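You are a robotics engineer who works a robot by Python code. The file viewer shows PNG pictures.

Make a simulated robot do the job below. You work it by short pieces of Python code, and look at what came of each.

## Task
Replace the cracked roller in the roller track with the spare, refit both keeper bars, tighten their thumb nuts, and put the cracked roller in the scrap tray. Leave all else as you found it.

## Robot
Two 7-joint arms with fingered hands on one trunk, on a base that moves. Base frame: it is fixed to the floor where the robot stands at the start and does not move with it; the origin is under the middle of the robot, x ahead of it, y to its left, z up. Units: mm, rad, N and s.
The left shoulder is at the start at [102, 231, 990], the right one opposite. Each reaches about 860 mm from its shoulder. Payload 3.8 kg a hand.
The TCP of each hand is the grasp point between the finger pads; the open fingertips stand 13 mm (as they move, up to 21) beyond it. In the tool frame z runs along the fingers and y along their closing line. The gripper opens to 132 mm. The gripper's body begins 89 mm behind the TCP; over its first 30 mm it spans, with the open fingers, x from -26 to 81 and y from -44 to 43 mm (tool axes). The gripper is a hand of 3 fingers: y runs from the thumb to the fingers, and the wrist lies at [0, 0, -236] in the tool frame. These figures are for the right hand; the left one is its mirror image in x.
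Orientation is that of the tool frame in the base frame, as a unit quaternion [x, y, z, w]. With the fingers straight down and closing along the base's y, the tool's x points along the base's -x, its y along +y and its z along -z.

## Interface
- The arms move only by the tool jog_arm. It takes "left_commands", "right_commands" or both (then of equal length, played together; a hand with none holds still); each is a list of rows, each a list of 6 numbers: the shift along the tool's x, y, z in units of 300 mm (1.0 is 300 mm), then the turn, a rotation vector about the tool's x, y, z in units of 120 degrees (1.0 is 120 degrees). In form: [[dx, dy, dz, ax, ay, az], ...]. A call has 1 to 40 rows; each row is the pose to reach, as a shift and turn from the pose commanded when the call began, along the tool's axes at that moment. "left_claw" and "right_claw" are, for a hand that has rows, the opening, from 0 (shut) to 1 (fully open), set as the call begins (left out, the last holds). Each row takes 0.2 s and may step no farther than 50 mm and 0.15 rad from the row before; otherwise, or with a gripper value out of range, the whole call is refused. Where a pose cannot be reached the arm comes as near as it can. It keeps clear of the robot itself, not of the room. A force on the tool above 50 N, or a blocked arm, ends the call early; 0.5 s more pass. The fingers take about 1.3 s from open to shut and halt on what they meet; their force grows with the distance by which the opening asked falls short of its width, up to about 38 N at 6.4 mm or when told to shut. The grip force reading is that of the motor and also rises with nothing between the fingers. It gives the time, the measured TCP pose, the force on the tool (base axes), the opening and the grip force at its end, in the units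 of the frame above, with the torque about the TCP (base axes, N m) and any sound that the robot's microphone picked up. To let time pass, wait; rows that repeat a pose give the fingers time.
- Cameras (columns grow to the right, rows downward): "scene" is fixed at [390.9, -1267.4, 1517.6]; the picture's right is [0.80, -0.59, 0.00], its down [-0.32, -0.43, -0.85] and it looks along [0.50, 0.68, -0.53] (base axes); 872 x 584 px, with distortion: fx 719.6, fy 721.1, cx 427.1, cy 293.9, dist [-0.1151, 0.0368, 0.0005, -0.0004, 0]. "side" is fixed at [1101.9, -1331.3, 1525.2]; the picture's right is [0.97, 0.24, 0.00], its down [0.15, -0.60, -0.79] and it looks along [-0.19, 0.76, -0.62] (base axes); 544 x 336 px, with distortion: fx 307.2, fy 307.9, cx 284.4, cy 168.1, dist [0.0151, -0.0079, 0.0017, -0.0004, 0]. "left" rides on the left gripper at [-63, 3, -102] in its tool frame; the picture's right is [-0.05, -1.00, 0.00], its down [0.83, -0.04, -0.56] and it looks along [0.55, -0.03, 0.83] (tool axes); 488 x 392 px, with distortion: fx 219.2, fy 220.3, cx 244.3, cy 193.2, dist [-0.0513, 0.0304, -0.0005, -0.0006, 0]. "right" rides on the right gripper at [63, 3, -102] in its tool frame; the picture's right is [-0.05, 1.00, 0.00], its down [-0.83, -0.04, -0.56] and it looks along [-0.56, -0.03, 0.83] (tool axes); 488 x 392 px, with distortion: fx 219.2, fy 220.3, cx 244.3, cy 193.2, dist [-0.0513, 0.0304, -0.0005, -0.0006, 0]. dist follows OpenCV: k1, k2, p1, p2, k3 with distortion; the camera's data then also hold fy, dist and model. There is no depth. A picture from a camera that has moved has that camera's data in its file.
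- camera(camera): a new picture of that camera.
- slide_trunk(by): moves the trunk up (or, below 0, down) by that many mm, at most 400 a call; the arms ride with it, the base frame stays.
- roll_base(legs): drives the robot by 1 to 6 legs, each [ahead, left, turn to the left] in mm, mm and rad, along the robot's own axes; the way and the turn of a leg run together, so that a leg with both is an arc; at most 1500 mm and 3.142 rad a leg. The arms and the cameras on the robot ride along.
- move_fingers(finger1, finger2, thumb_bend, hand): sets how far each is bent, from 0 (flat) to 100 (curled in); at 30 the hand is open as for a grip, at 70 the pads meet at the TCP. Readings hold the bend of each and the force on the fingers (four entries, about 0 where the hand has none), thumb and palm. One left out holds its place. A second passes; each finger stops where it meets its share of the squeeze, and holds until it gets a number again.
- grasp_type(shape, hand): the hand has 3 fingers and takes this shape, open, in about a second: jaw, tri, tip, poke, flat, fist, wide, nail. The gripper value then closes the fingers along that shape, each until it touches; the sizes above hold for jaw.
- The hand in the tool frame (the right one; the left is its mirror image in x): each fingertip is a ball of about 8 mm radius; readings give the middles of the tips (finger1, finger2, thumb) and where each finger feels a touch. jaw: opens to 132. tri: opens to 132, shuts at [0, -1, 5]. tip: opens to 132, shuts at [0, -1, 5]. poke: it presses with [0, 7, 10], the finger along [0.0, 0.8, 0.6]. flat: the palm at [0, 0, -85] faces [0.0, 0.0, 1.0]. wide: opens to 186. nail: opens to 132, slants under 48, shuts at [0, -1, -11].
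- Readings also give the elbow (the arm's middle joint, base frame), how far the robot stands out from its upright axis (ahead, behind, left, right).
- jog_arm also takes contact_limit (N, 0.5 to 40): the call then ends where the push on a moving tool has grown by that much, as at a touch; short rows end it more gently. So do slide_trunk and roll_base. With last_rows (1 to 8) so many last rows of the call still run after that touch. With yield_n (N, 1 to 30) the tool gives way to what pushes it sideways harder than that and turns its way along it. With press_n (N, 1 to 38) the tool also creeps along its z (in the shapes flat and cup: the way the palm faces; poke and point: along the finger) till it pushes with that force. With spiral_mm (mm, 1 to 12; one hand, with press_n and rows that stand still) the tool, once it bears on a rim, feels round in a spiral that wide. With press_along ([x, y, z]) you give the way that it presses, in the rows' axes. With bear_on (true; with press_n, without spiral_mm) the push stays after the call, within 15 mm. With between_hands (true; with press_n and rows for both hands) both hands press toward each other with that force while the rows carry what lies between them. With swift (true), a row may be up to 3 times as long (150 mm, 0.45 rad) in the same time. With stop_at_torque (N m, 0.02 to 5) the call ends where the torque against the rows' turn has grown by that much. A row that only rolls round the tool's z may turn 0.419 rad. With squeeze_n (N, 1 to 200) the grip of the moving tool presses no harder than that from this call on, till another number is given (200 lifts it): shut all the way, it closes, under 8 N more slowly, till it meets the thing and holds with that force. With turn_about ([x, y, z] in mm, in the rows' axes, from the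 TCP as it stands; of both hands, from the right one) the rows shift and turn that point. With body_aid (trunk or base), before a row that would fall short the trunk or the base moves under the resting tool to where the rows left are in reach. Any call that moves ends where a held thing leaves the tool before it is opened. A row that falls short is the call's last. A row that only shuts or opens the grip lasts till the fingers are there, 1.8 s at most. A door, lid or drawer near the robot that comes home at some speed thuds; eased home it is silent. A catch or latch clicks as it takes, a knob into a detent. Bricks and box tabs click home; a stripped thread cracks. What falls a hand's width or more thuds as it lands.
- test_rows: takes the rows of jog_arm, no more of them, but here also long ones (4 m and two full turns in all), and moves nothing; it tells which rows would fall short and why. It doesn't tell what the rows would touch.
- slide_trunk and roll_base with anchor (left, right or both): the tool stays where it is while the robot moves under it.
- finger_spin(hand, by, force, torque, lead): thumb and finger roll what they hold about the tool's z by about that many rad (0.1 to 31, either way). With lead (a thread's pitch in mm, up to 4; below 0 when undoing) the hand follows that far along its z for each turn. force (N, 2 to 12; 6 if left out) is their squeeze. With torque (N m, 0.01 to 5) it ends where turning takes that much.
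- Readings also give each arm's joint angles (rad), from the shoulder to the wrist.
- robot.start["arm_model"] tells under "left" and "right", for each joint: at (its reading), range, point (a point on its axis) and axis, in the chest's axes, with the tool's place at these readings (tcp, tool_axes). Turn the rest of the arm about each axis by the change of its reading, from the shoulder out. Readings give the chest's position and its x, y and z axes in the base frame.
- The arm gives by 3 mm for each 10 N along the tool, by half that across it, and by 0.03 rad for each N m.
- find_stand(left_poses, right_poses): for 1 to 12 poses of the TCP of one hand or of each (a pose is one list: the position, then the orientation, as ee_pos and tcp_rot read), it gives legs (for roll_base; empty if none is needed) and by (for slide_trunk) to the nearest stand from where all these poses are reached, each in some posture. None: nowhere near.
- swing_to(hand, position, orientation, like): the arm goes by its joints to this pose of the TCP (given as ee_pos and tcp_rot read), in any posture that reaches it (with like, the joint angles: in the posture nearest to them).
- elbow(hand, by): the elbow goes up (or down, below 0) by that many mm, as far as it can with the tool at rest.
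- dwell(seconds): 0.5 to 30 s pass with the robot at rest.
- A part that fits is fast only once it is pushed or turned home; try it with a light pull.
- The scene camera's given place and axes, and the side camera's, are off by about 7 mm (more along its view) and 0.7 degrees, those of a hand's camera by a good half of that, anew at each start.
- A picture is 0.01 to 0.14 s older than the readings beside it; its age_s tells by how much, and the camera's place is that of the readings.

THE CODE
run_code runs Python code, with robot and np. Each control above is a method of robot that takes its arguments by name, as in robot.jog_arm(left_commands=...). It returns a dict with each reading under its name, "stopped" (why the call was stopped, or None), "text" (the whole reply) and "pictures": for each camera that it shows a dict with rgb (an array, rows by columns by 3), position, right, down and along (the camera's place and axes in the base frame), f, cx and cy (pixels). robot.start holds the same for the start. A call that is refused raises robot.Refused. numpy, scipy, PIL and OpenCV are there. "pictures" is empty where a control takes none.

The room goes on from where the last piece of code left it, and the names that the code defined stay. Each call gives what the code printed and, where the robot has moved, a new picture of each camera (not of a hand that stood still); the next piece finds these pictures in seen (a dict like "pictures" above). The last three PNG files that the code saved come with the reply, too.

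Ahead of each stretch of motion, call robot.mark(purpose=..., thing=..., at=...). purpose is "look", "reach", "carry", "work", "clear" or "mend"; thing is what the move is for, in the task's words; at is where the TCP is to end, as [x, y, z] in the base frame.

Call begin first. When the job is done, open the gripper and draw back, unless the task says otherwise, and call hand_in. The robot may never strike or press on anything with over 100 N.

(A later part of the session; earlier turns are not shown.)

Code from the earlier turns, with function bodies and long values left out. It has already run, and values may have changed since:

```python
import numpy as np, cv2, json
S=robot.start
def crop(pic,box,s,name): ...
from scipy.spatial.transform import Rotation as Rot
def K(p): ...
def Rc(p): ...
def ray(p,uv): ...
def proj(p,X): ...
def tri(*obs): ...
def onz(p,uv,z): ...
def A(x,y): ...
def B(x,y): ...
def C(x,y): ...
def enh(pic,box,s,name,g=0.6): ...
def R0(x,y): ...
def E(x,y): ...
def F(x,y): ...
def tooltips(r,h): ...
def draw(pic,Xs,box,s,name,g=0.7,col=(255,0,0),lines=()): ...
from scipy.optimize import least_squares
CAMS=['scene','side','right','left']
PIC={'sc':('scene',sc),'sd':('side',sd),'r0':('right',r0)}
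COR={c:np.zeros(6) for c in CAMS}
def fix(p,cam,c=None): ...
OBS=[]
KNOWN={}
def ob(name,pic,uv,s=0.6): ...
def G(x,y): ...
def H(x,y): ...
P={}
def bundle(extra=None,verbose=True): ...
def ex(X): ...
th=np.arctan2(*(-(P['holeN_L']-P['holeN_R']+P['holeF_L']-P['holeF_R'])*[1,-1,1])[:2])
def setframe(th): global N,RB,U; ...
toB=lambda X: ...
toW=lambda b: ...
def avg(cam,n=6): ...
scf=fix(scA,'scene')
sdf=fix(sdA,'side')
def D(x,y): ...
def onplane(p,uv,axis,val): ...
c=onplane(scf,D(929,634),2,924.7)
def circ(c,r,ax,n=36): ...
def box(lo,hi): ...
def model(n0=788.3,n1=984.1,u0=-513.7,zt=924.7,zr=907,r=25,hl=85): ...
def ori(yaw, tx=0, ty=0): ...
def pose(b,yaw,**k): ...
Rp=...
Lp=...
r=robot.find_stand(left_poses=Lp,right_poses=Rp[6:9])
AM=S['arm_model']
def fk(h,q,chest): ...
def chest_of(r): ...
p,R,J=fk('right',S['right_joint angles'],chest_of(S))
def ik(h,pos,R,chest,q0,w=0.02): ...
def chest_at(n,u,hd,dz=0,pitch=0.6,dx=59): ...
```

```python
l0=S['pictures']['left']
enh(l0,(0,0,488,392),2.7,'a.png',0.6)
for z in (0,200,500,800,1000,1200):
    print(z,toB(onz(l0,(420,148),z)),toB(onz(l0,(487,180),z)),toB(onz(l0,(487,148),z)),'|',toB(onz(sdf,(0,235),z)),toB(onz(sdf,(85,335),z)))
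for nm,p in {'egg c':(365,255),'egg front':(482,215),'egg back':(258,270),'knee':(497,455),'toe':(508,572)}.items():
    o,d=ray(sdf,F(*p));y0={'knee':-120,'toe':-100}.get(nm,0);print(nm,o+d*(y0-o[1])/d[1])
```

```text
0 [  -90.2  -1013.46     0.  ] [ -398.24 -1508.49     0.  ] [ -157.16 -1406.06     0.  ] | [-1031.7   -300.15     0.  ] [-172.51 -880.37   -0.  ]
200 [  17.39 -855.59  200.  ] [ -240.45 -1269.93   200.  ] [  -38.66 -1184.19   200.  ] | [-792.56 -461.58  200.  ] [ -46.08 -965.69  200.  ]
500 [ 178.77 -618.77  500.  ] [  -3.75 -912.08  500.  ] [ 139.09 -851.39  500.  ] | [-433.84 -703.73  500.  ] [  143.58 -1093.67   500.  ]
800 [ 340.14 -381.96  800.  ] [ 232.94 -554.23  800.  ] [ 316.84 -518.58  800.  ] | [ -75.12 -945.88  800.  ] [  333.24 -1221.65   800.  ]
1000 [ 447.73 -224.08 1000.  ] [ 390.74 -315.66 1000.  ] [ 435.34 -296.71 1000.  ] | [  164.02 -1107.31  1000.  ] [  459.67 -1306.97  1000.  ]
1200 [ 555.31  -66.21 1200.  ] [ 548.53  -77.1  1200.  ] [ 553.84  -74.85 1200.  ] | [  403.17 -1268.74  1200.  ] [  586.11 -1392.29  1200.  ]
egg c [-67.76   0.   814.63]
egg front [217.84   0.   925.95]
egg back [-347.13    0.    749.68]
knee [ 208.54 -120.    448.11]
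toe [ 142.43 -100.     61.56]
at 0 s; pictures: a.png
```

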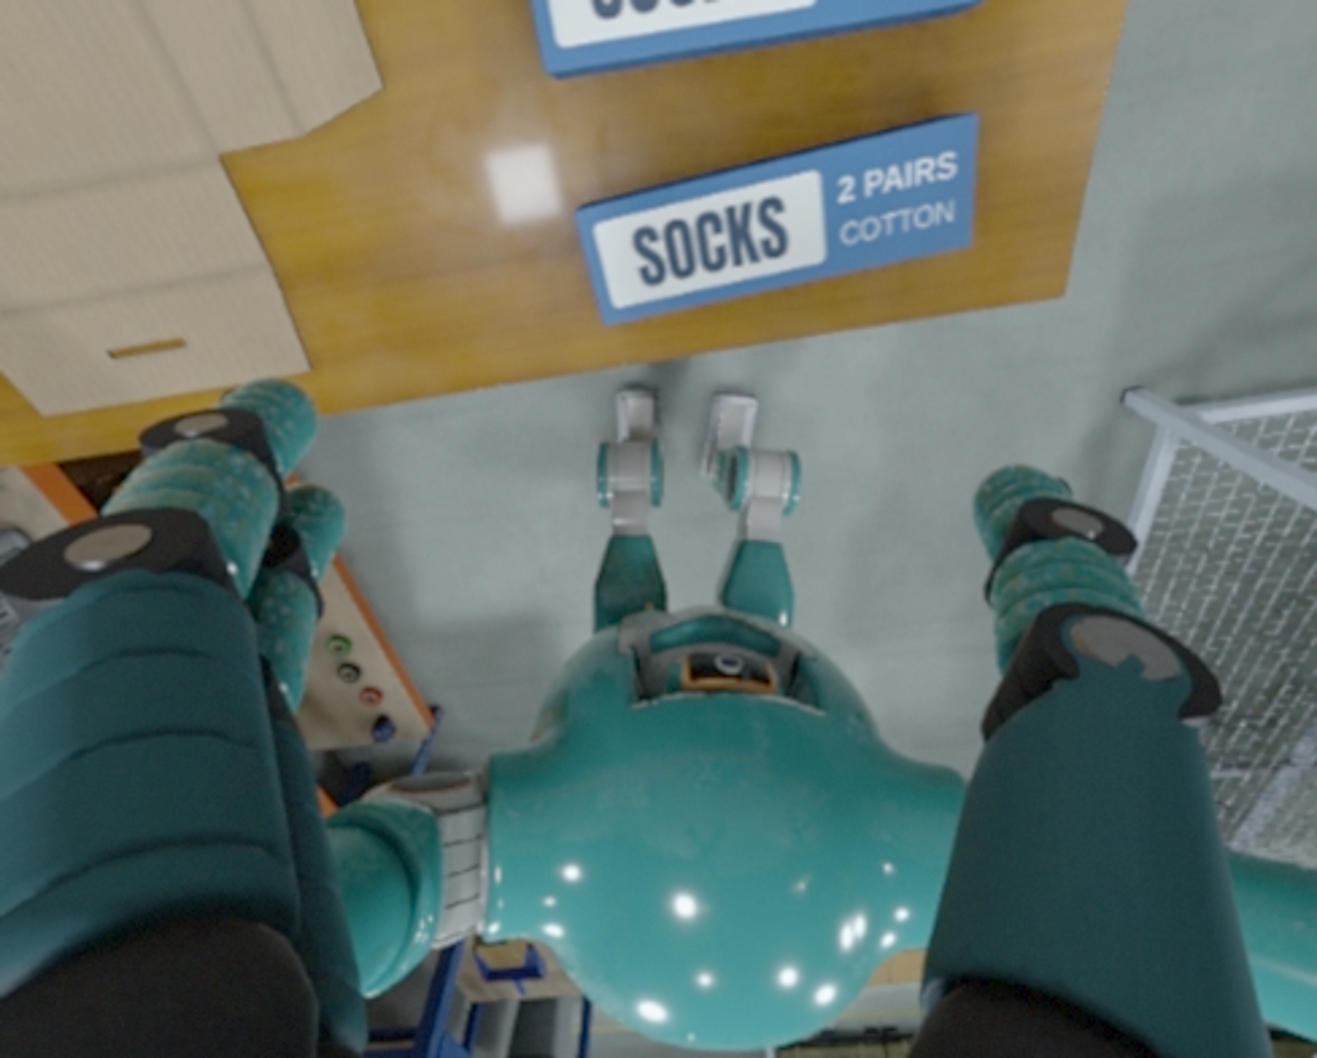

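```python
from scipy.spatial.transform import Slerp
np.set_printoptions(precision=1)
ST={'r':S}
def upd(r):
    ST['r']=r;return r
def cur(h):
    r=ST['r'];return np.array(r[h+'_ee_pos'],float),Rot.from_quat(r[h+'_tcp_rot'])
def yaw_of(R):
    M=RB.T@R.as_matrix();return np.degrees(np.arctan2(-M[1,0],-M[0,0])),np.degrees(M[:2,2])
def show(r,hs=('left','right')):
    upd(r);print('t',r['clock'],'stopped:',r['stopped'])
    for h in hs:
        p,R=cur(h);y,t=yaw_of(R)
        print(' ',h,'B',toB(p),'yaw %.1f'%y,'tilt',t,'F',toB(r[h+'_ft_force']),'M',np.round(toB(r[h+'_moment']),2).tolist(),'w',r[h+'_width'],'gf',r[h+'_gripper_force'])
        print('    tips',r[h+'_fingertips'],'ff',r[h+'_finger forces'],'q',r[h+'_joint angles'])
    known=set(S.keys())
    ex_={k:v for k,v in r.items() if k not in known}
    if ex_:print('  ',ex_)
    print('  ',r['text'].strip().split('\n')[-1] if False else '',end='')
def path(h,wps,step=35,rstep=0.13,blend=40,ease=True,start=None):
    p0,R0_=cur(h) if start is None else start
    Ps=[p0]+[np.array(w[0],float) for w in wps];Rs=[R0_]
    for w in wps:Rs.append(w[1] if w[1] is not None else Rs[-1])
    # dense samples with rounded corners
    n=len(Ps)-1;sl=Slerp(np.arange(n+1),Rot.concatenate(Rs))
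    ln=[np.linalg.norm(Ps[i+1]-Ps[i]) for i in range(n)]
    ts=np.linspace(0,n,200*n+1);X=np.array([np.interp(ts,np.arange(n+1),np.array(Ps)[:,k]) for k in range(3)]).T
    for i in range(1,n):
        b=blend[i-1] if hasattr(blend,'__len__') else blend
        if b<=0 or ln[i-1]<1e-6 or ln[i]<1e-6:continue
        fa=min(.5,b/ln[i-1]);fb=min(.5,b/ln[i]);a=Ps[i]+(Ps[i-1]-Ps[i])*fa;c=Ps[i]+(Ps[i+1]-Ps[i])*fb
        m=(ts>i-fa)&(ts<i+fb);s=np.where(ts[m]<i,.5*(ts[m]-i+fa)/fa,.5+.5*(ts[m]-i)/fb)[:,None]
        X[m]=(1-s)**2*a+2*s*(1-s)*Ps[i]+s**2*c
    Q=sl(ts);dr=(Q[:-1].inv()*Q[1:]).magnitude();dx=np.linalg.norm(np.diff(X,axis=0),axis=1)
    c=np.concatenate([[0],np.cumsum(np.maximum(dx/step,dr/rstep)+1e-9)])
    return dict(X=X,ts=ts,sl=sl,c=c,p0=p0,R0=R0_,n=max(1,int(np.ceil(c[-1]+(2 if ease else 0)-1e-3))),ease=ease)
def rows(pa,n=None):
    n=n or pa['n'];k=np.arange(1,n+1)
    if pa['ease'] and n>=4:
        v=np.minimum(1,np.minimum(k,n+1-k)/3.);s=np.cumsum(v)/v.sum()
    else:s=k/n
    t=np.clip(np.interp(s*pa['c'][-1],pa['c'],pa['ts']),0,pa['ts'][-1]);X=np.array([np.interp(t,pa['ts'],pa['X'][:,j]) for j in range(3)]).T
    Ri=pa['R0'].inv()
    return np.hstack([Ri.apply(X-pa['p0'])/300,(Ri*pa['sl'](t)).as_rotvec()/np.radians(120)]).tolist()
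def go(left=None,right=None,hold=0,test=False,pk={},**kw):
    pas={h:path(h,w,**pk) for h,w in (('left',left),('right',right)) if w is not None}
    n=max(p['n'] for p in pas.values())
    cm={h+'_commands':(lambda R:R+[R[-1]]*hold)(rows(p,n)) for h,p in pas.items()}
    if test:
        r=robot.test_rows(**cm);print(n,r['text']);return r
    r=robot.jog_arm(**cm,**kw);show(r,list(pas));return r
def W(n,u,z,yaw=None,**k):return (toW((n,u,z)),None if yaw is None else ori(yaw,**k))
robot.mark(purpose='reach',thing='near thumb nut',at=list(map(float,toW((788,-513,1040)))))
r=robot.slide_trunk(by=130);show(r);print(r['text'])
```

```text
t 2.1 stopped: None
  left B [ 508.7  -35.8 1252. ] yaw -12.3 tilt [-0.1  0.1] F [ 0.5 -0.4 -0.4] M [-0.0, -0.01, 0.02] w 132.1 gf 0.1
    tips [[-12.3, 74.0, 5.3], [12.8, 73.8, 4.9], [0.2, -74.8, 4.0]] ff [0.0, 0.1, 0.1, 0.0, 0.0, 0.0] q [2.747, 0.721, -1.646, 0.878, -0.899, 2.007, -0.757]
  right B [ 426.4 -463.9 1183.2] yaw -12.4 tilt [0. 0.] F [ 0.   0.6 -0.4] M [0.0, 0.01, 0.01] w 131.9 gf 0.1
    tips [[12.7, 74.0, 4.9], [-11.9, 74.5, 4.7], [-0.2, -75.0, 4.3]] ff [0.0, 0.0, 0.1, 0.0, 0.0, 0.0] q [2.569, 1.356, -1.641, 1.18, -1.169, 2.007, 1.97]
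   clock: 2.1
left_ee_pos: [504.5, 74.2, 1252.0]
left_tcp_rot: [-0.001, 1.0, 0.001, -0.001]
left_ft_force: [0.6, -0.3, -0.4]
left_moment: [0.0, -0.01, 0.02]
left_width: 132.1
left_gripper_force: 0.1
left_shape: jaw
left_bend: [30.0, 30.0, 30.0]
left_finger forces: [0.0, 0.1, 0.1, 0.0, 0.0, 0.0]
left_fingertips: [[-12.3, 74.0, 5.3], [12.8, 73.8, 4.9], [0.2, -74.8, 4.0]]
left_joint angles: [2.747, 0.721, -1.646, 0.878, -0.899, 2.007, -0.757]
left_elbow: [307.2, 247.3, 1347.5]
right_ee_pos: [516.0, -361.6, 1183.2]
right_tcp_rot: [0.0, 1.0, 0.0, 0.0]
right_ft_force: [-0.1, 0.6, -0.4]
right_moment: [0.0, 0.01, 0.01]
right_width: 131.9
right_gripper_force: 0.1
right_shape: jaw
right_bend: [30.0, 30.0, 30.0]
right_finger forces: [0.0, 0.0, 0.1, 0.0, 0.0, 0.0]
right_fingertips: [[12.7, 74.0, 4.9], [-11.9, 74.5, 4.7], [-0.2, -75.0, 4.3]]
right_joint angles: [2.569, 1.356, -1.641, 1.18, -1.169, 2.007, 1.97]
right_elbow: [261.9, -444.4, 1286.9]
trunk travel left (down, up): [-398.0, 84.0]
robot x, y, heading: [-1.1, -0.5, 0.002]
stands out: [592.0, 280.0, 322.0, 511.0]
chest position: [34.6, -0.0, 1097.2]
chest axes: [[0.9131, 0.0, -0.4078], [0.0, 1.0, 0.0001], [0.4078, 0.0, 0.9131]]
at 2 s; pictures: scene, right, left, side
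```

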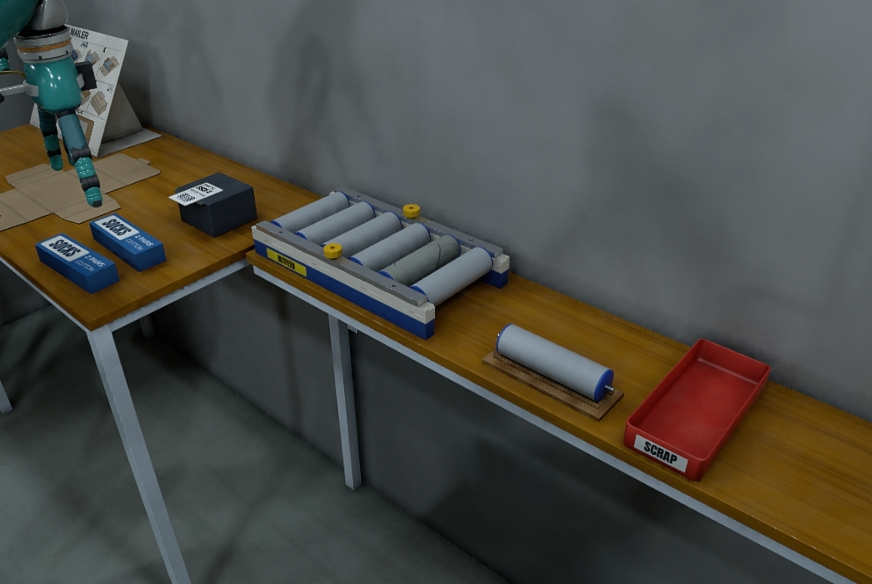

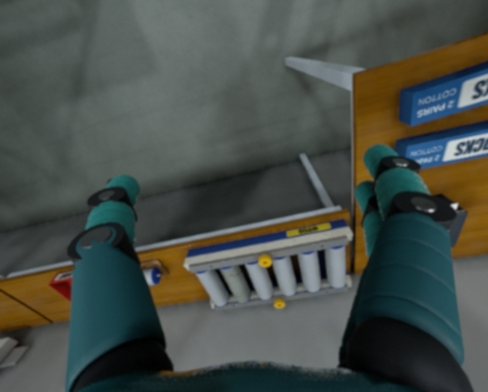

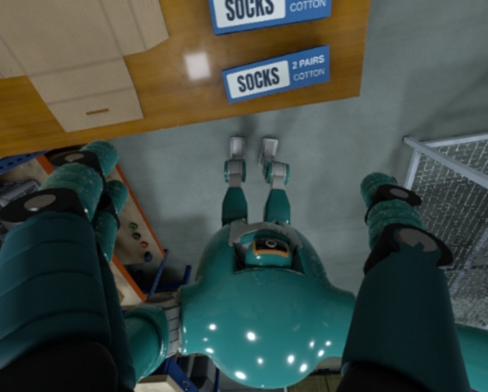

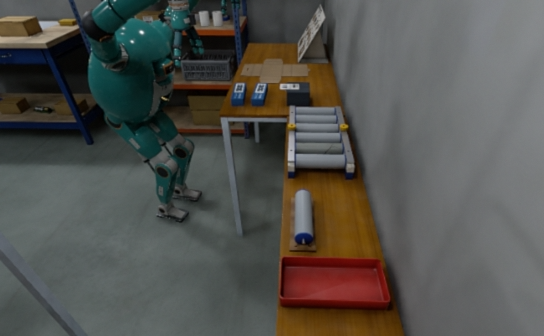

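```python
r1=seen['right'];l1=seen['left'];sc1=seen['scene'];tp1=tooltips(ST['r'],'right')
def virt(w,stand):
    Rz=Rot.from_euler('z',-th)
    return (Rz.apply(w[0]-toW((*stand,0))),Rz*w[1])
def testseq(h,ws):
    p0,R0_=cur(h);Ri=R0_.inv()
    rw=[list(Ri.apply(w[0]-p0)/300)+list((Ri*w[1]).as_rotvec()/np.radians(120)) for w in ws]
    r=robot.test_rows(**{h+'_commands':rw});print(h,r['text'])
for stand in [(450,-620),(430,-600)]:
    print(stand)
    testseq('right',[virt(w,stand) for w in [W(788,-513,1050,20),W(788,-513,935,20),W(788,-513,990,20),W(850,-790,960,10),W(850,-790,870,10),W(984,-513,1000,10),W(984,-513,935,10),W(984,-513,1000,10),W(886,-619,1000,0),W(886,-619,905,0),W(886,-619,1000,0),W(886,-1123,1000,0),W(886,-1123,885,0),W(825,-930,1000,90),W(825,-930,890,90)]])
    testseq('left',[virt(w,stand) for w in [W(800,-250,1060,90),W(788,-513,1000,90),W(788,-513,925,90),W(830,-380,980,90),W(830,-380,935,90),W(880,-450,1000,0),W(984,-513,1000,-90),W(984,-513,925,-90),W(940,-380,935,-90)]])
```

```text
(450, -620)
right right hand would fall short: row 6, 8, 9 (row 6: the arm would meet the other arm; short by 103.0 mm and 0.0 rad; another posture of the arm reaches the last pose; with body_aid the robot looks for a place from which the rows are in reach)
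right fingertips at the last pose, as now bent (base frame): [[301.0, -323.0, 886.0], [301.0, -299.0, 886.0], [450.0, -311.0, 887.0]]
left every row is in reach
left fingertips at the last pose, as now bent (base frame): [[563.0, 227.0, 932.0], [563.0, 251.0, 932.0], [414.0, 239.0, 933.0]]
(430, -600)
right right hand would fall short: row 6, 8, 9 (row 6: the arm would meet the other arm; short by 98.0 mm and 0.0 rad; another posture of the arm reaches the last pose; with body_aid the robot looks for a place from which the rows are in reach)
right fingertips at the last pose, as now bent (base frame): [[321.0, -343.0, 886.0], [321.0, -319.0, 886.0], [470.0, -331.0, 887.0]]
left every row is in reach
left fingertips at the last pose, as now bent (base frame): [[583.0, 207.0, 932.0], [583.0, 231.0, 932.0], [434.0, 219.0, 933.0]]
at 2 s; pictures: scene, side
```

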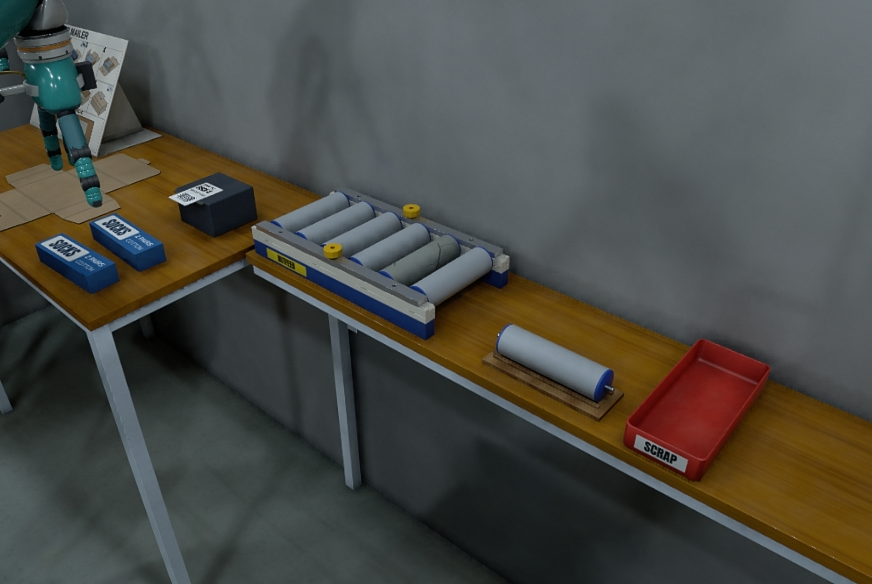

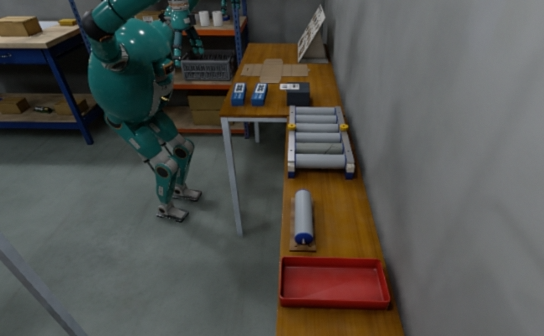

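```python
stand=(450,-610)
r=robot.grasp_type(shape='tip',hand='right');show(r,['right'])
wl=[virt(W(800,-230,1060,90),stand)];wr=[virt(W(788,-513,1050,20),stand)]
r=go(left=wl,right=wr,test=True)
if 'short' not in r['text']:
    r=go(left=wl,right=wr,left_claw=36/132,right_claw=46/132)
    print(r['stands out'],r['chest position'],r['left_elbow'],r['right_elbow'])
```

```text
t 3.0 stopped: None
  right B [ 427.3 -463.1 1184.3] yaw -12.4 tilt [ 0.1 -0. ] F [-0.1  0.1 -0.5] M [-0.0, -0.01, -0.02] w 131.9 gf 0.1
    tips [[12.7, 74.0, 4.9], [-11.9, 74.5, 4.7], [-0.2, -75.0, 4.3]] ff [0.0, 0.0, 0.1, 0.0, 0.0, 0.0] q [2.571, 1.358, -1.641, 1.182, -1.169, 2.005, 1.97]
   17 every row is in reach
left fingertips at the last pose, as now bent (base frame): [[277.0, 393.0, 1056.0], [277.0, 369.0, 1056.0], [426.0, 381.0, 1057.0]]
right fingertips at the last pose, as now bent (base frame): [[301.0, 160.0, 1046.0], [323.0, 169.0, 1046.0], [363.0, 25.0, 1047.0]]
t 6.9 stopped: None
  left B [ 424.3  296.8 1060.1] yaw 77.4 tilt [-0.2  0.1] F [-0.9 -0.6  0.2] M [-0.0, -0.01, -0.01] w 36.9 gf 0.0
    tips [[-12.3, 26.0, 4.8], [11.8, 25.9, 5.2], [0.1, -26.8, 3.4]] ff [0.0, 0.0, 0.1, 0.0, 0.1, 0.1] q [2.595, 1.965, -1.693, 2.105, -1.121, 1.857, 0.696]
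  right B [ 347.9   22.7 1047.7] yaw 7.5 tilt [-0.1  0.3] F [ 0.8  0.  -0.2] M [0.03, -0.02, 0.02] w 44.7 gf 0.0
    tips [[10.8, 30.9, 5.1], [-11.6, 30.9, 5.1], [0.0, -32.3, 4.5]] ff [0.0, 0.0, 0.0, 0.0, 0.1, 0.0] q [2.639, 0.565, -1.517, 1.726, -0.918, 1.401, 2.864]
   {"left joints allow a turn about the tool's z of": [3.665, -2.269], "right joints allow a turn about the tool's z of": [0.349, -6.109]}
   [418.0, 280.0, 615.0, 293.0] [34.8, 0.7, 1097.2] [118.1, 538.9, 1200.0] [330.4, -202.9, 1314.6]
at 7 s; pictures: scene, right, left, side
```

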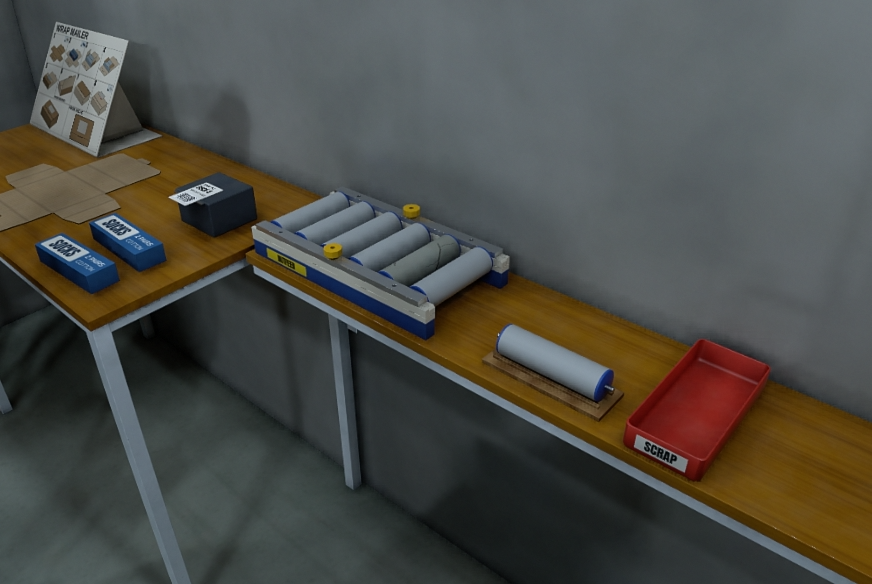

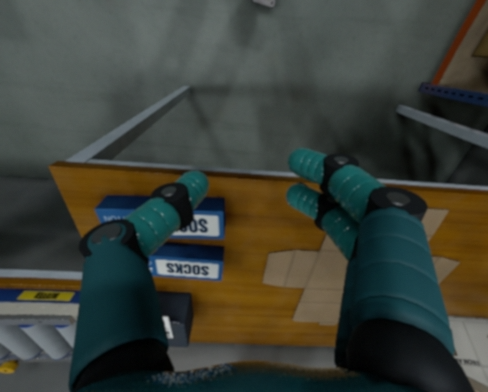

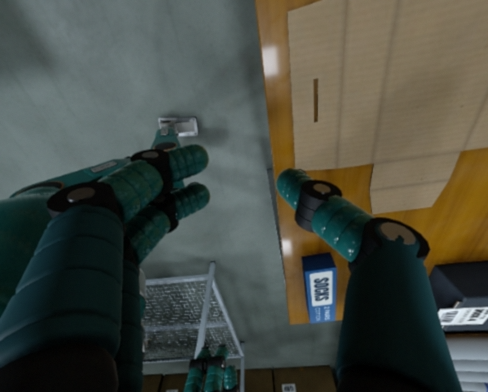

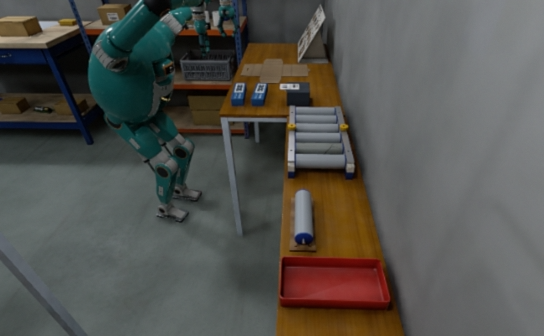

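```python
r2=seen['right'];l2=seen['left']
def leg_to(n,u,hd):
    x,y,h=ST['r']['robot x, y, heading'];t=toW((n,u,0))[:2]-[x,y];d=hd-h
    t=np.array([[np.cos(h),np.sin(h)],[-np.sin(h),np.cos(h)]])@t
    V=np.eye(2) if abs(d)<1e-4 else np.array([[np.sin(d)/d,-(1-np.cos(d))/d],[(1-np.cos(d))/d,np.sin(d)/d]])
    a=np.linalg.solve(V,t);return [float(a[0]),float(a[1]),float(d)]
lg=leg_to(170,-530,th);print(lg)
r=robot.roll_base(legs=[lg]);show(r);x=r['robot x, y, heading'];print(x,toB([x[0],x[1],0]))
r3=robot.camera(camera='right')['pictures']['right'];l3=robot.camera(camera='left')['pictures']['left'];sc3=robot.camera(camera='scene')['pictures']['scene'];rd3=r
if r['stopped'] is None:
    lg=leg_to(450,-610,th);print(lg)
    r=robot.roll_base(legs=[lg]);show(r);x=r['robot x, y, heading'];print(x,toB([x[0],x[1],0]))
```

```text
[227.3651616532037, -509.3967634134847, 0.21421140049795603]
t 12.0 stopped: None
  left B [ 516.9 -162.8 1060.1] yaw 88.7 tilt [-0.1  0.2] F [0.1 0.6 0.2] M [0.02, 0.01, 0.0] w 36.9 gf 0.0
    tips [[-12.3, 26.0, 4.8], [11.8, 25.9, 5.2], [0.1, -26.8, 3.4]] ff [0.0, 0.0, 0.1, 0.0, 0.1, 0.0] q [2.595, 1.963, -1.693, 2.105, -1.121, 1.857, 0.695]
  right B [ 497.  -446.1 1048.7] yaw 18.8 tilt [0. 0.] F [-1.5 -0.3  0.2] M [-0.02, -0.04, -0.02] w 44.7 gf 0.1
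    tips [[10.8, 30.9, 5.1], [-11.6, 30.9, 5.1], [0.0, -32.3, 4.5]] ff [0.0, 0.0, 0.0, 0.0, 0.0, 0.1] q [2.641, 0.565, -1.517, 1.726, -0.916, 1.403, 2.866]
   [269.6, -492.8, 0.205] [ 157.6 -539.2    0. ]
[292.79182825032456, -69.1964148955871, 0.011211400497956048]
t 14.4 stopped: None
  left B [ 798.9 -232.  1061. ] yaw 89.4 tilt [-0.2  0.1] F [ 0.1 -0.  -0.3] M [-0.02, 0.01, -0.01] w 36.9 gf 0.1
    tips [[-12.3, 26.0, 4.8], [11.8, 25.9, 5.2], [0.1, -26.8, 3.4]] ff [0.1, 0.1, 0.0, 0.0, 0.0, 0.1] q [2.595, 1.963, -1.693, 2.105, -1.121, 1.857, 0.695]
  right B [ 780.8 -518.2 1048. ] yaw 19.3 tilt [0.1 0.1] F [-0.9  0.9 -0.1] M [0.03, -0.02, -0.01] w 44.7 gf 0.2
    tips [[10.8, 30.9, 5.1], [-11.6, 30.9, 5.1], [0.0, -32.3, 4.5]] ff [0.0, 0.0, 0.0, 0.0, 0.1, 0.1] q [2.641, 0.564, -1.517, 1.726, -0.916, 1.403, 2.866]
   [565.2, -500.8, 0.211] [ 444.6 -610.4    0. ]
at 14 s; pictures: scene, right, left, side
```

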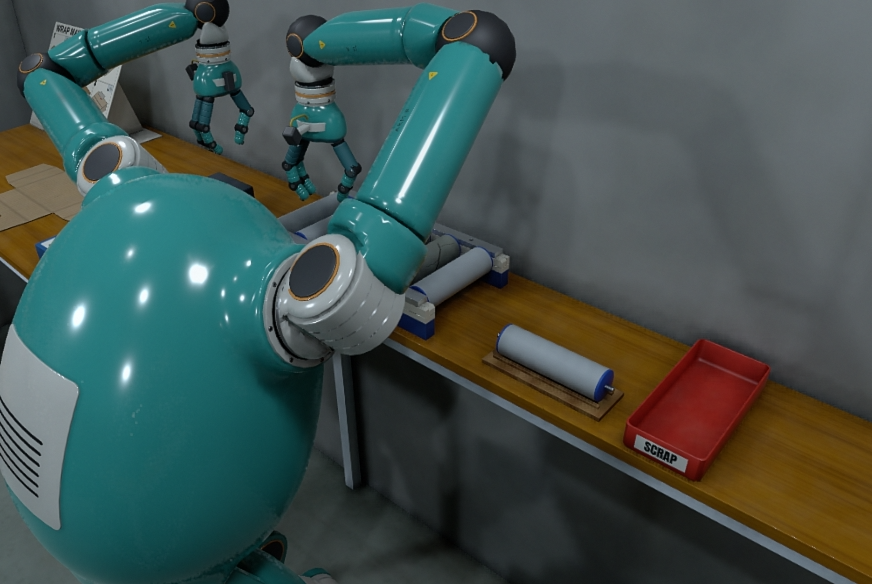

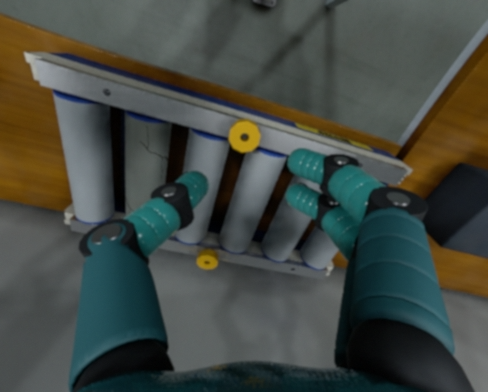

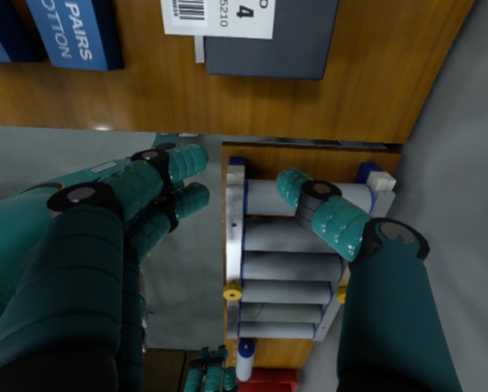

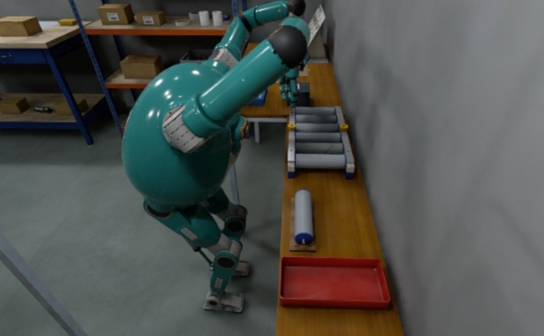

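```python
r4=avg('right');l4=avg('left');sc4=avg('scene');sd4=avg('side');rd4=ST['r']
PIC.update(r4=('right',r4),l4=('left',l4),r3=('right',r3),l3=('left',l3),r1=('right',r1),r2=('right',r2))
keys=['nutN','nutF','holeN_R','holeN_L','holeF_R','holeF_L']
draw(fix(r4,'right'),[P[k] for k in keys],(10,30,430,300),3.6,'a.png')
draw(fix(l4,'left'),[P[k] for k in keys],(190,100,440,370),5,'b.png')
draw(fix(r3,'right'),[P[k] for k in keys],(0,100,488,392),3,'c.png')
```

```text
at 14 s; pictures: a.png, b.png, c.png
```

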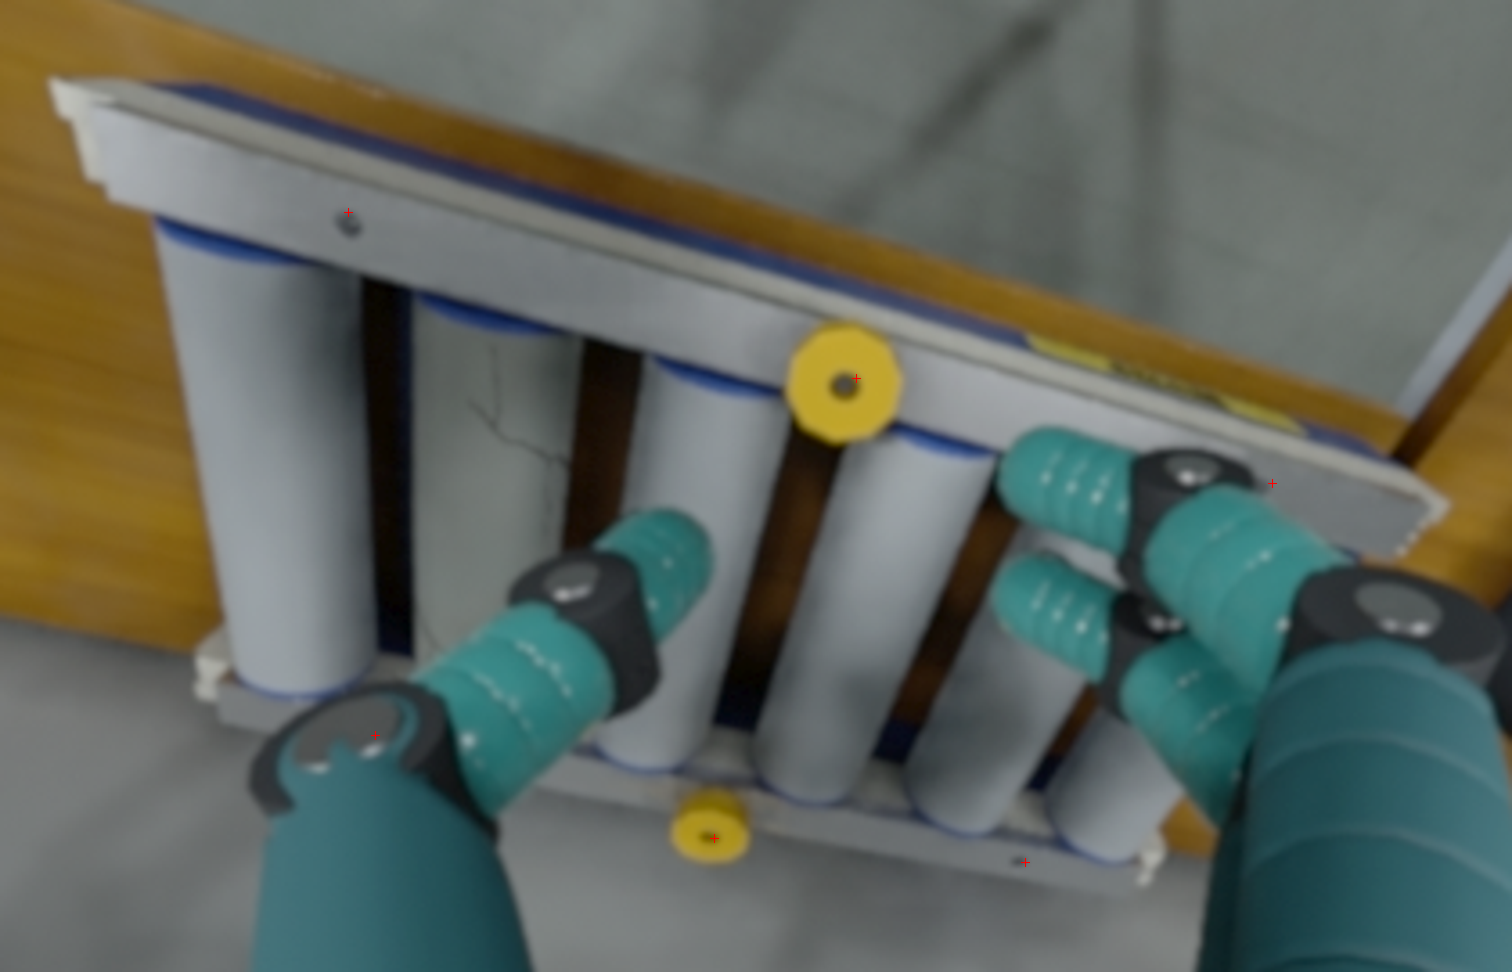

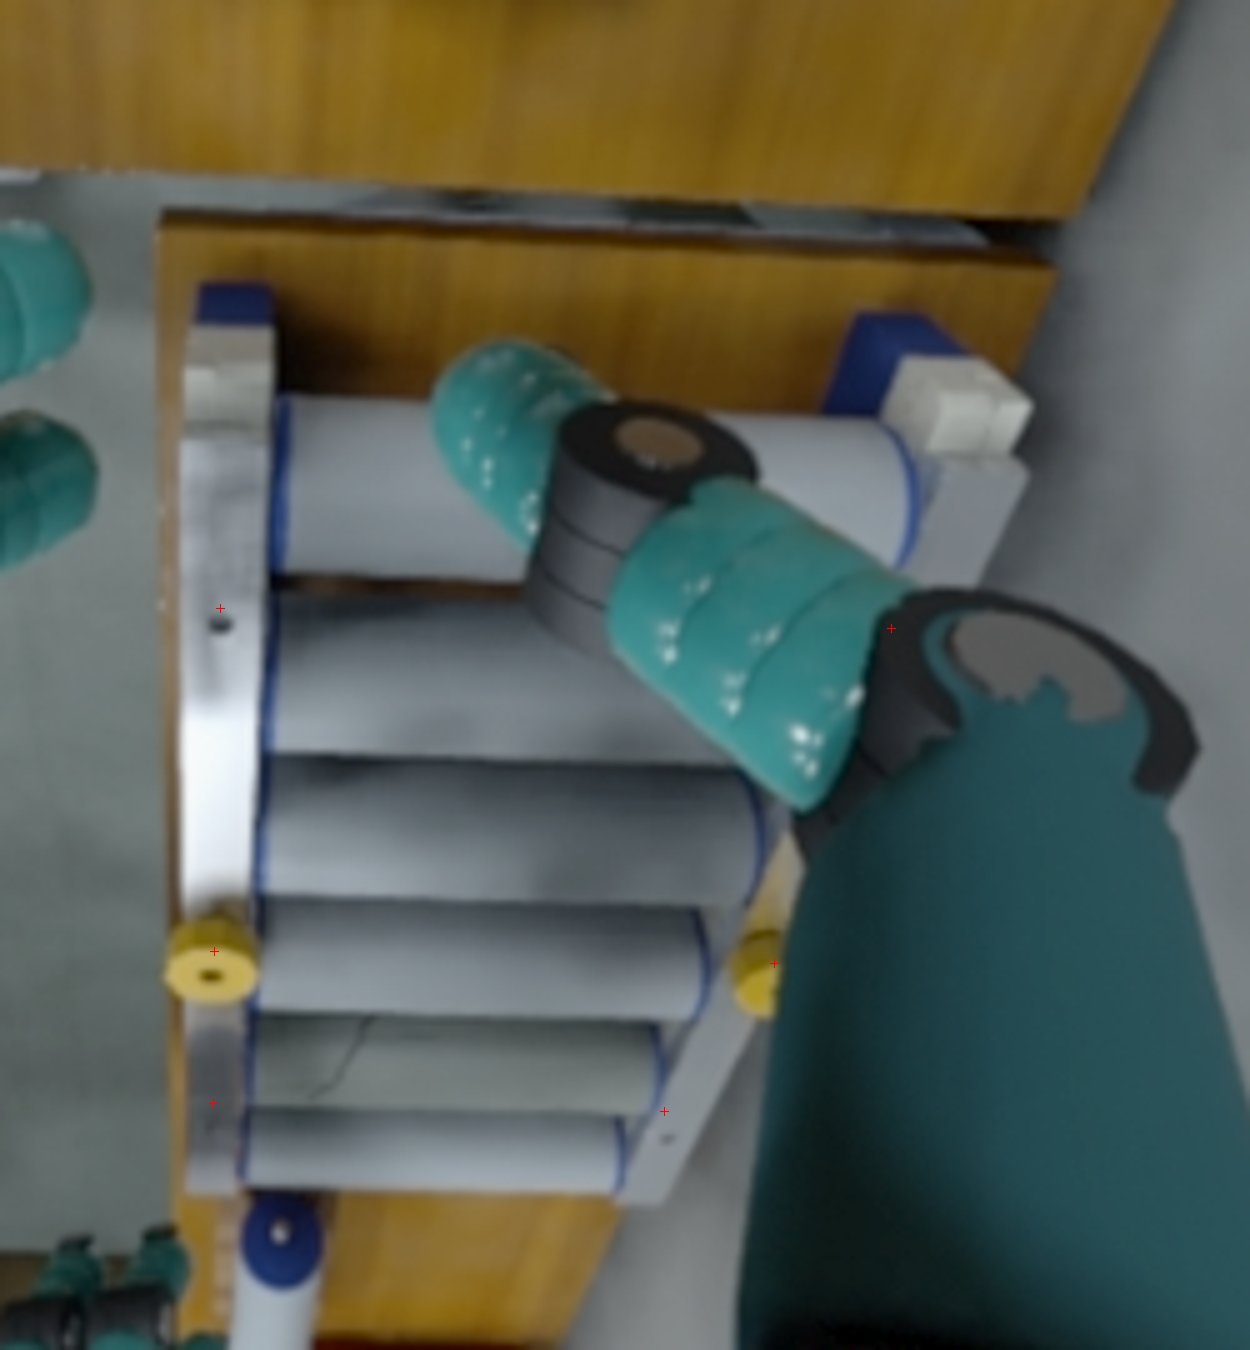

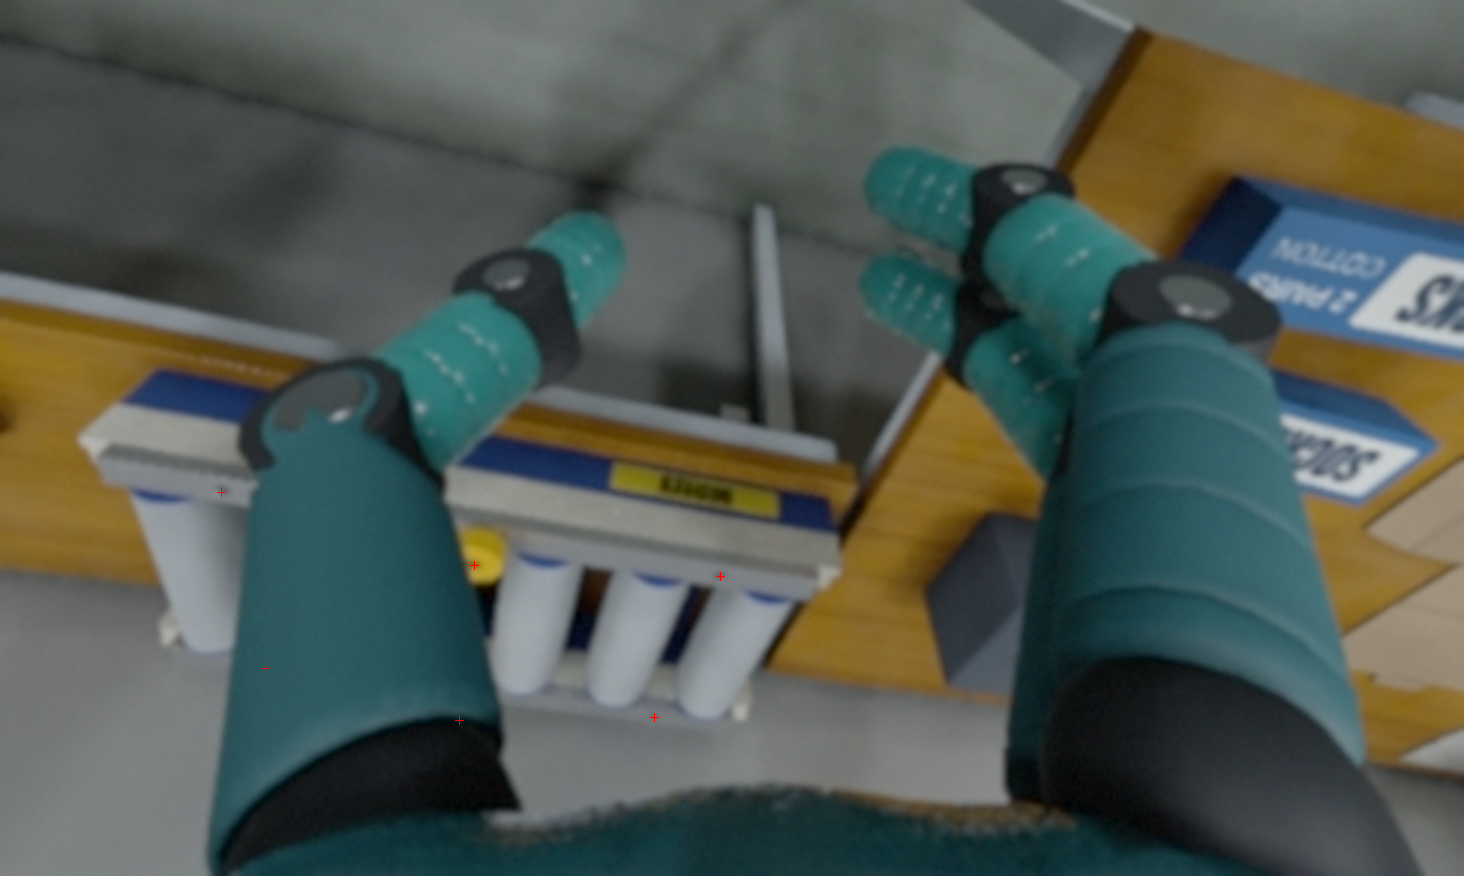

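```python
def Z(box,s):return lambda x,y:(box[0]+(x+.5)/s-.5,box[1]+(y+.5)/s-.5)
z=Z((10,30),3.6);ob('nutN','r4',z(844,385),.3);ob('nutF','r4',z(709,837),.4);ob('holeN_R','r4',z(349,224),.4);ob('holeF_L','r4',z(1020,861),.4)
z=Z((190,100),5);ob('nutN','l4',z(211,975),.3);ob('holeN_L','l4',z(220,623),.4);ob('holeF_R','l4',z(668,1139),.4)
z=Z((0,100),3);ob('holeN_R','r3',z(223,489),.7)
PN={}
def fixp(pk):
    cam,p=PIC[pk];return fix(p,cam,COR[cam]+PN.get(pk,np.zeros(6)))
def bundle(extra=None,verbose=True):
    names=sorted({o[0] for o in OBS if o[0] not in KNOWN})
    for n in names:
        if n not in P: P[n]=tri(*[(fixp(o[1]),o[2]) for o in OBS if o[0]==n])[0]
    byp={}
    for o in OBS: byp.setdefault(o[1],[]).append(o)
    hp=[k for k in byp if PIC[k][0] in('left','right')]
    x0=np.concatenate([COR[c] for c in CAMS]+[P[n] for n in names]+[PN.get(k,np.zeros(6)) for k in hp]);o2=24+3*len(names)
    sig={'scene':[4,4,7,7,7,7],'side':[4,4,7,7,7,7],'right':[2,2,3.5,4,4,4],'left':[2,2,3.5,4,4,4]}
    def res(x,rep=False):
        cor={c:x[6*i:6*i+6] for i,c in enumerate(CAMS)}
        X=dict(KNOWN);X.update({n:x[24+3*i:27+3*i] for i,n in enumerate(names)})
        pn={k:x[o2+6*i:o2+6*i+6] for i,k in enumerate(hp)}
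        out=[cor[c]/np.array(sig[c]) for c in CAMS]+[v/np.array([.5,.5,.5,1.5,1.5,1.5]) for v in pn.values()]
        for pk,os in byp.items():
            cam,p=PIC[pk];q=fix(p,cam,cor[cam]+pn.get(pk,0))
            e=proj(q,[X[o[0]] for o in os])-np.array([o[2] for o in os])
            if rep:
                for o,ee in zip(os,e):
                    if np.linalg.norm(ee)>2*o[3]:print('  big',o[0],pk,ee)
            out.append((e/np.array([o[3] for o in os])[:,None]).ravel())
        if extra: out.append(np.array(extra(X)))
        return np.concatenate(out)
    r=least_squares(res,x0,loss='soft_l1',f_scale=2.)
    for i,c in enumerate(CAMS):COR[c]=r.x[6*i:6*i+6]
    for i,n in enumerate(names):P[n]=r.x[24+3*i:27+3*i]
    for i,k in enumerate(hp):PN[k]=r.x[o2+6*i:o2+6*i+6]
    res(r.x,True)
    if verbose:print('cost',r.cost,COR)
def ex(X):
    h=['holeN_R','holeN_L','holeF_R','holeF_L'];m=np.mean([X[k][2] for k in h])
    o=[(X[k][2]-m)/.3 for k in h]+[(X['nutN'][2]-X['nutF'][2])/.5,X['legW'][2]/3,X['legF'][2]/3]
    for s in 'NF':o+=list(((X['hole%s_R'%s]+X['hole%s_L'%s])/2-X['nut'+s])[:2]/.4)
    return o
bundle(ex)
for k in keys:print(k,toB(P[k]))
nb=toB(P['nutN'])
robot.mark(purpose='reach',thing='near thumb nut',at=list(map(float,P['nutN']+[0,0,0])))
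r=go(right=[W(nb[0],nb[1],nb[2]+24,19.3)])
```

```text
cost 18.80921247662528 {'scene': array([  0.8,   0.3, -12.9,  -7.9,  -2.6,   7.5]), 'side': array([ 0.9, -1.4,  0.8,  3.8,  0.1, -0.3]), 'right': array([ 1.7,  0.9, -4.1,  2.6, -5.5,  1. ]), 'left': array([ 1.1, -0.9,  6.6,  6.5,  0. , -3.5])}
nutN [ 789.7 -515.   942.4]
nutF [ 985.7 -515.5  942.5]
holeN_R [ 789.8 -655.2  924.5]
holeN_L [ 789.7 -374.5  924.6]
holeF_R [ 986.1 -655.8  924.8]
holeF_L [ 985.2 -375.2  924.7]
t 15.8 stopped: None
  right B [ 790.  -513.7  965.9] yaw 19.3 tilt [0.1 0.1] F [ 1.5  0.1 -0.5] M [0.01, 0.01, -0.03] w 44.7 gf 0.0
    tips [[10.8, 30.9, 5.1], [-11.6, 30.9, 5.1], [0.0, -32.3, 4.5]] ff [0.0, 0.1, 0.1, 0.0, 0.0, 0.0] q [2.538, 0.506, -1.613, 1.791, -1.049, 1.253, 2.913]
   {"right joints allow a turn about the tool's z of": [0.349, -6.109]}
at 16 s; pictures: scene, right, side
```

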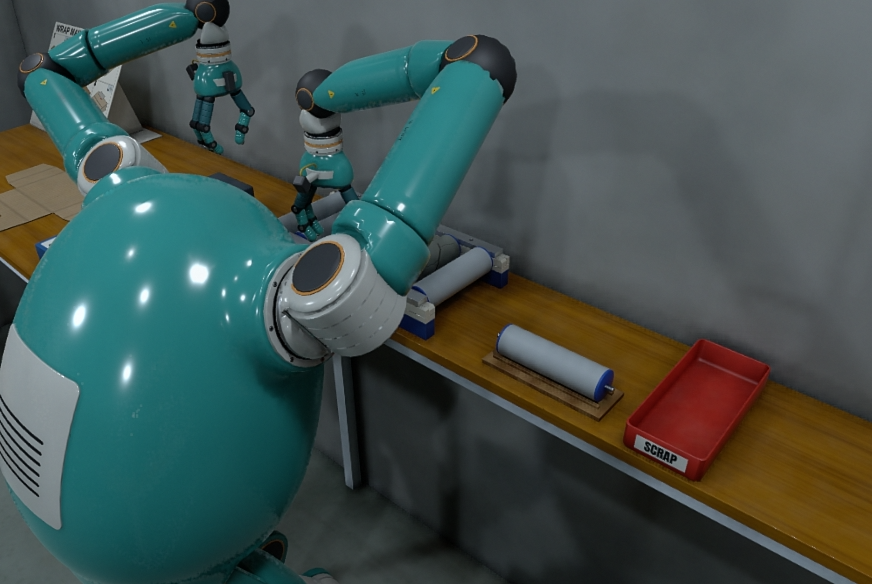

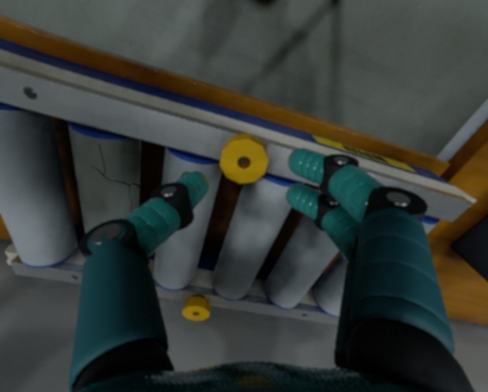

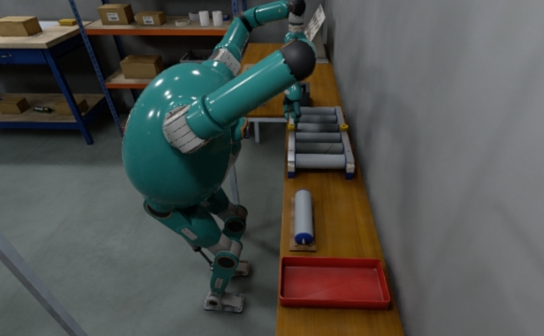

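```python
r5=avg('right');PIC['r5']=('right',r5);rd5=ST['r']
draw(fixp('r5'),[P[k] for k in keys]+list(tooltips(rd5,'right')),(0,60,400,340),3.6,'a.png')
draw(fixp('r5'),[P[k] for k in keys]+list(tooltips(rd5,'right')),(160,115,340,225),8,'b.png',lines=[circ(toB(P['nutN']),15,2)])
```

```text
at 16 s; pictures: a.png, b.png
```

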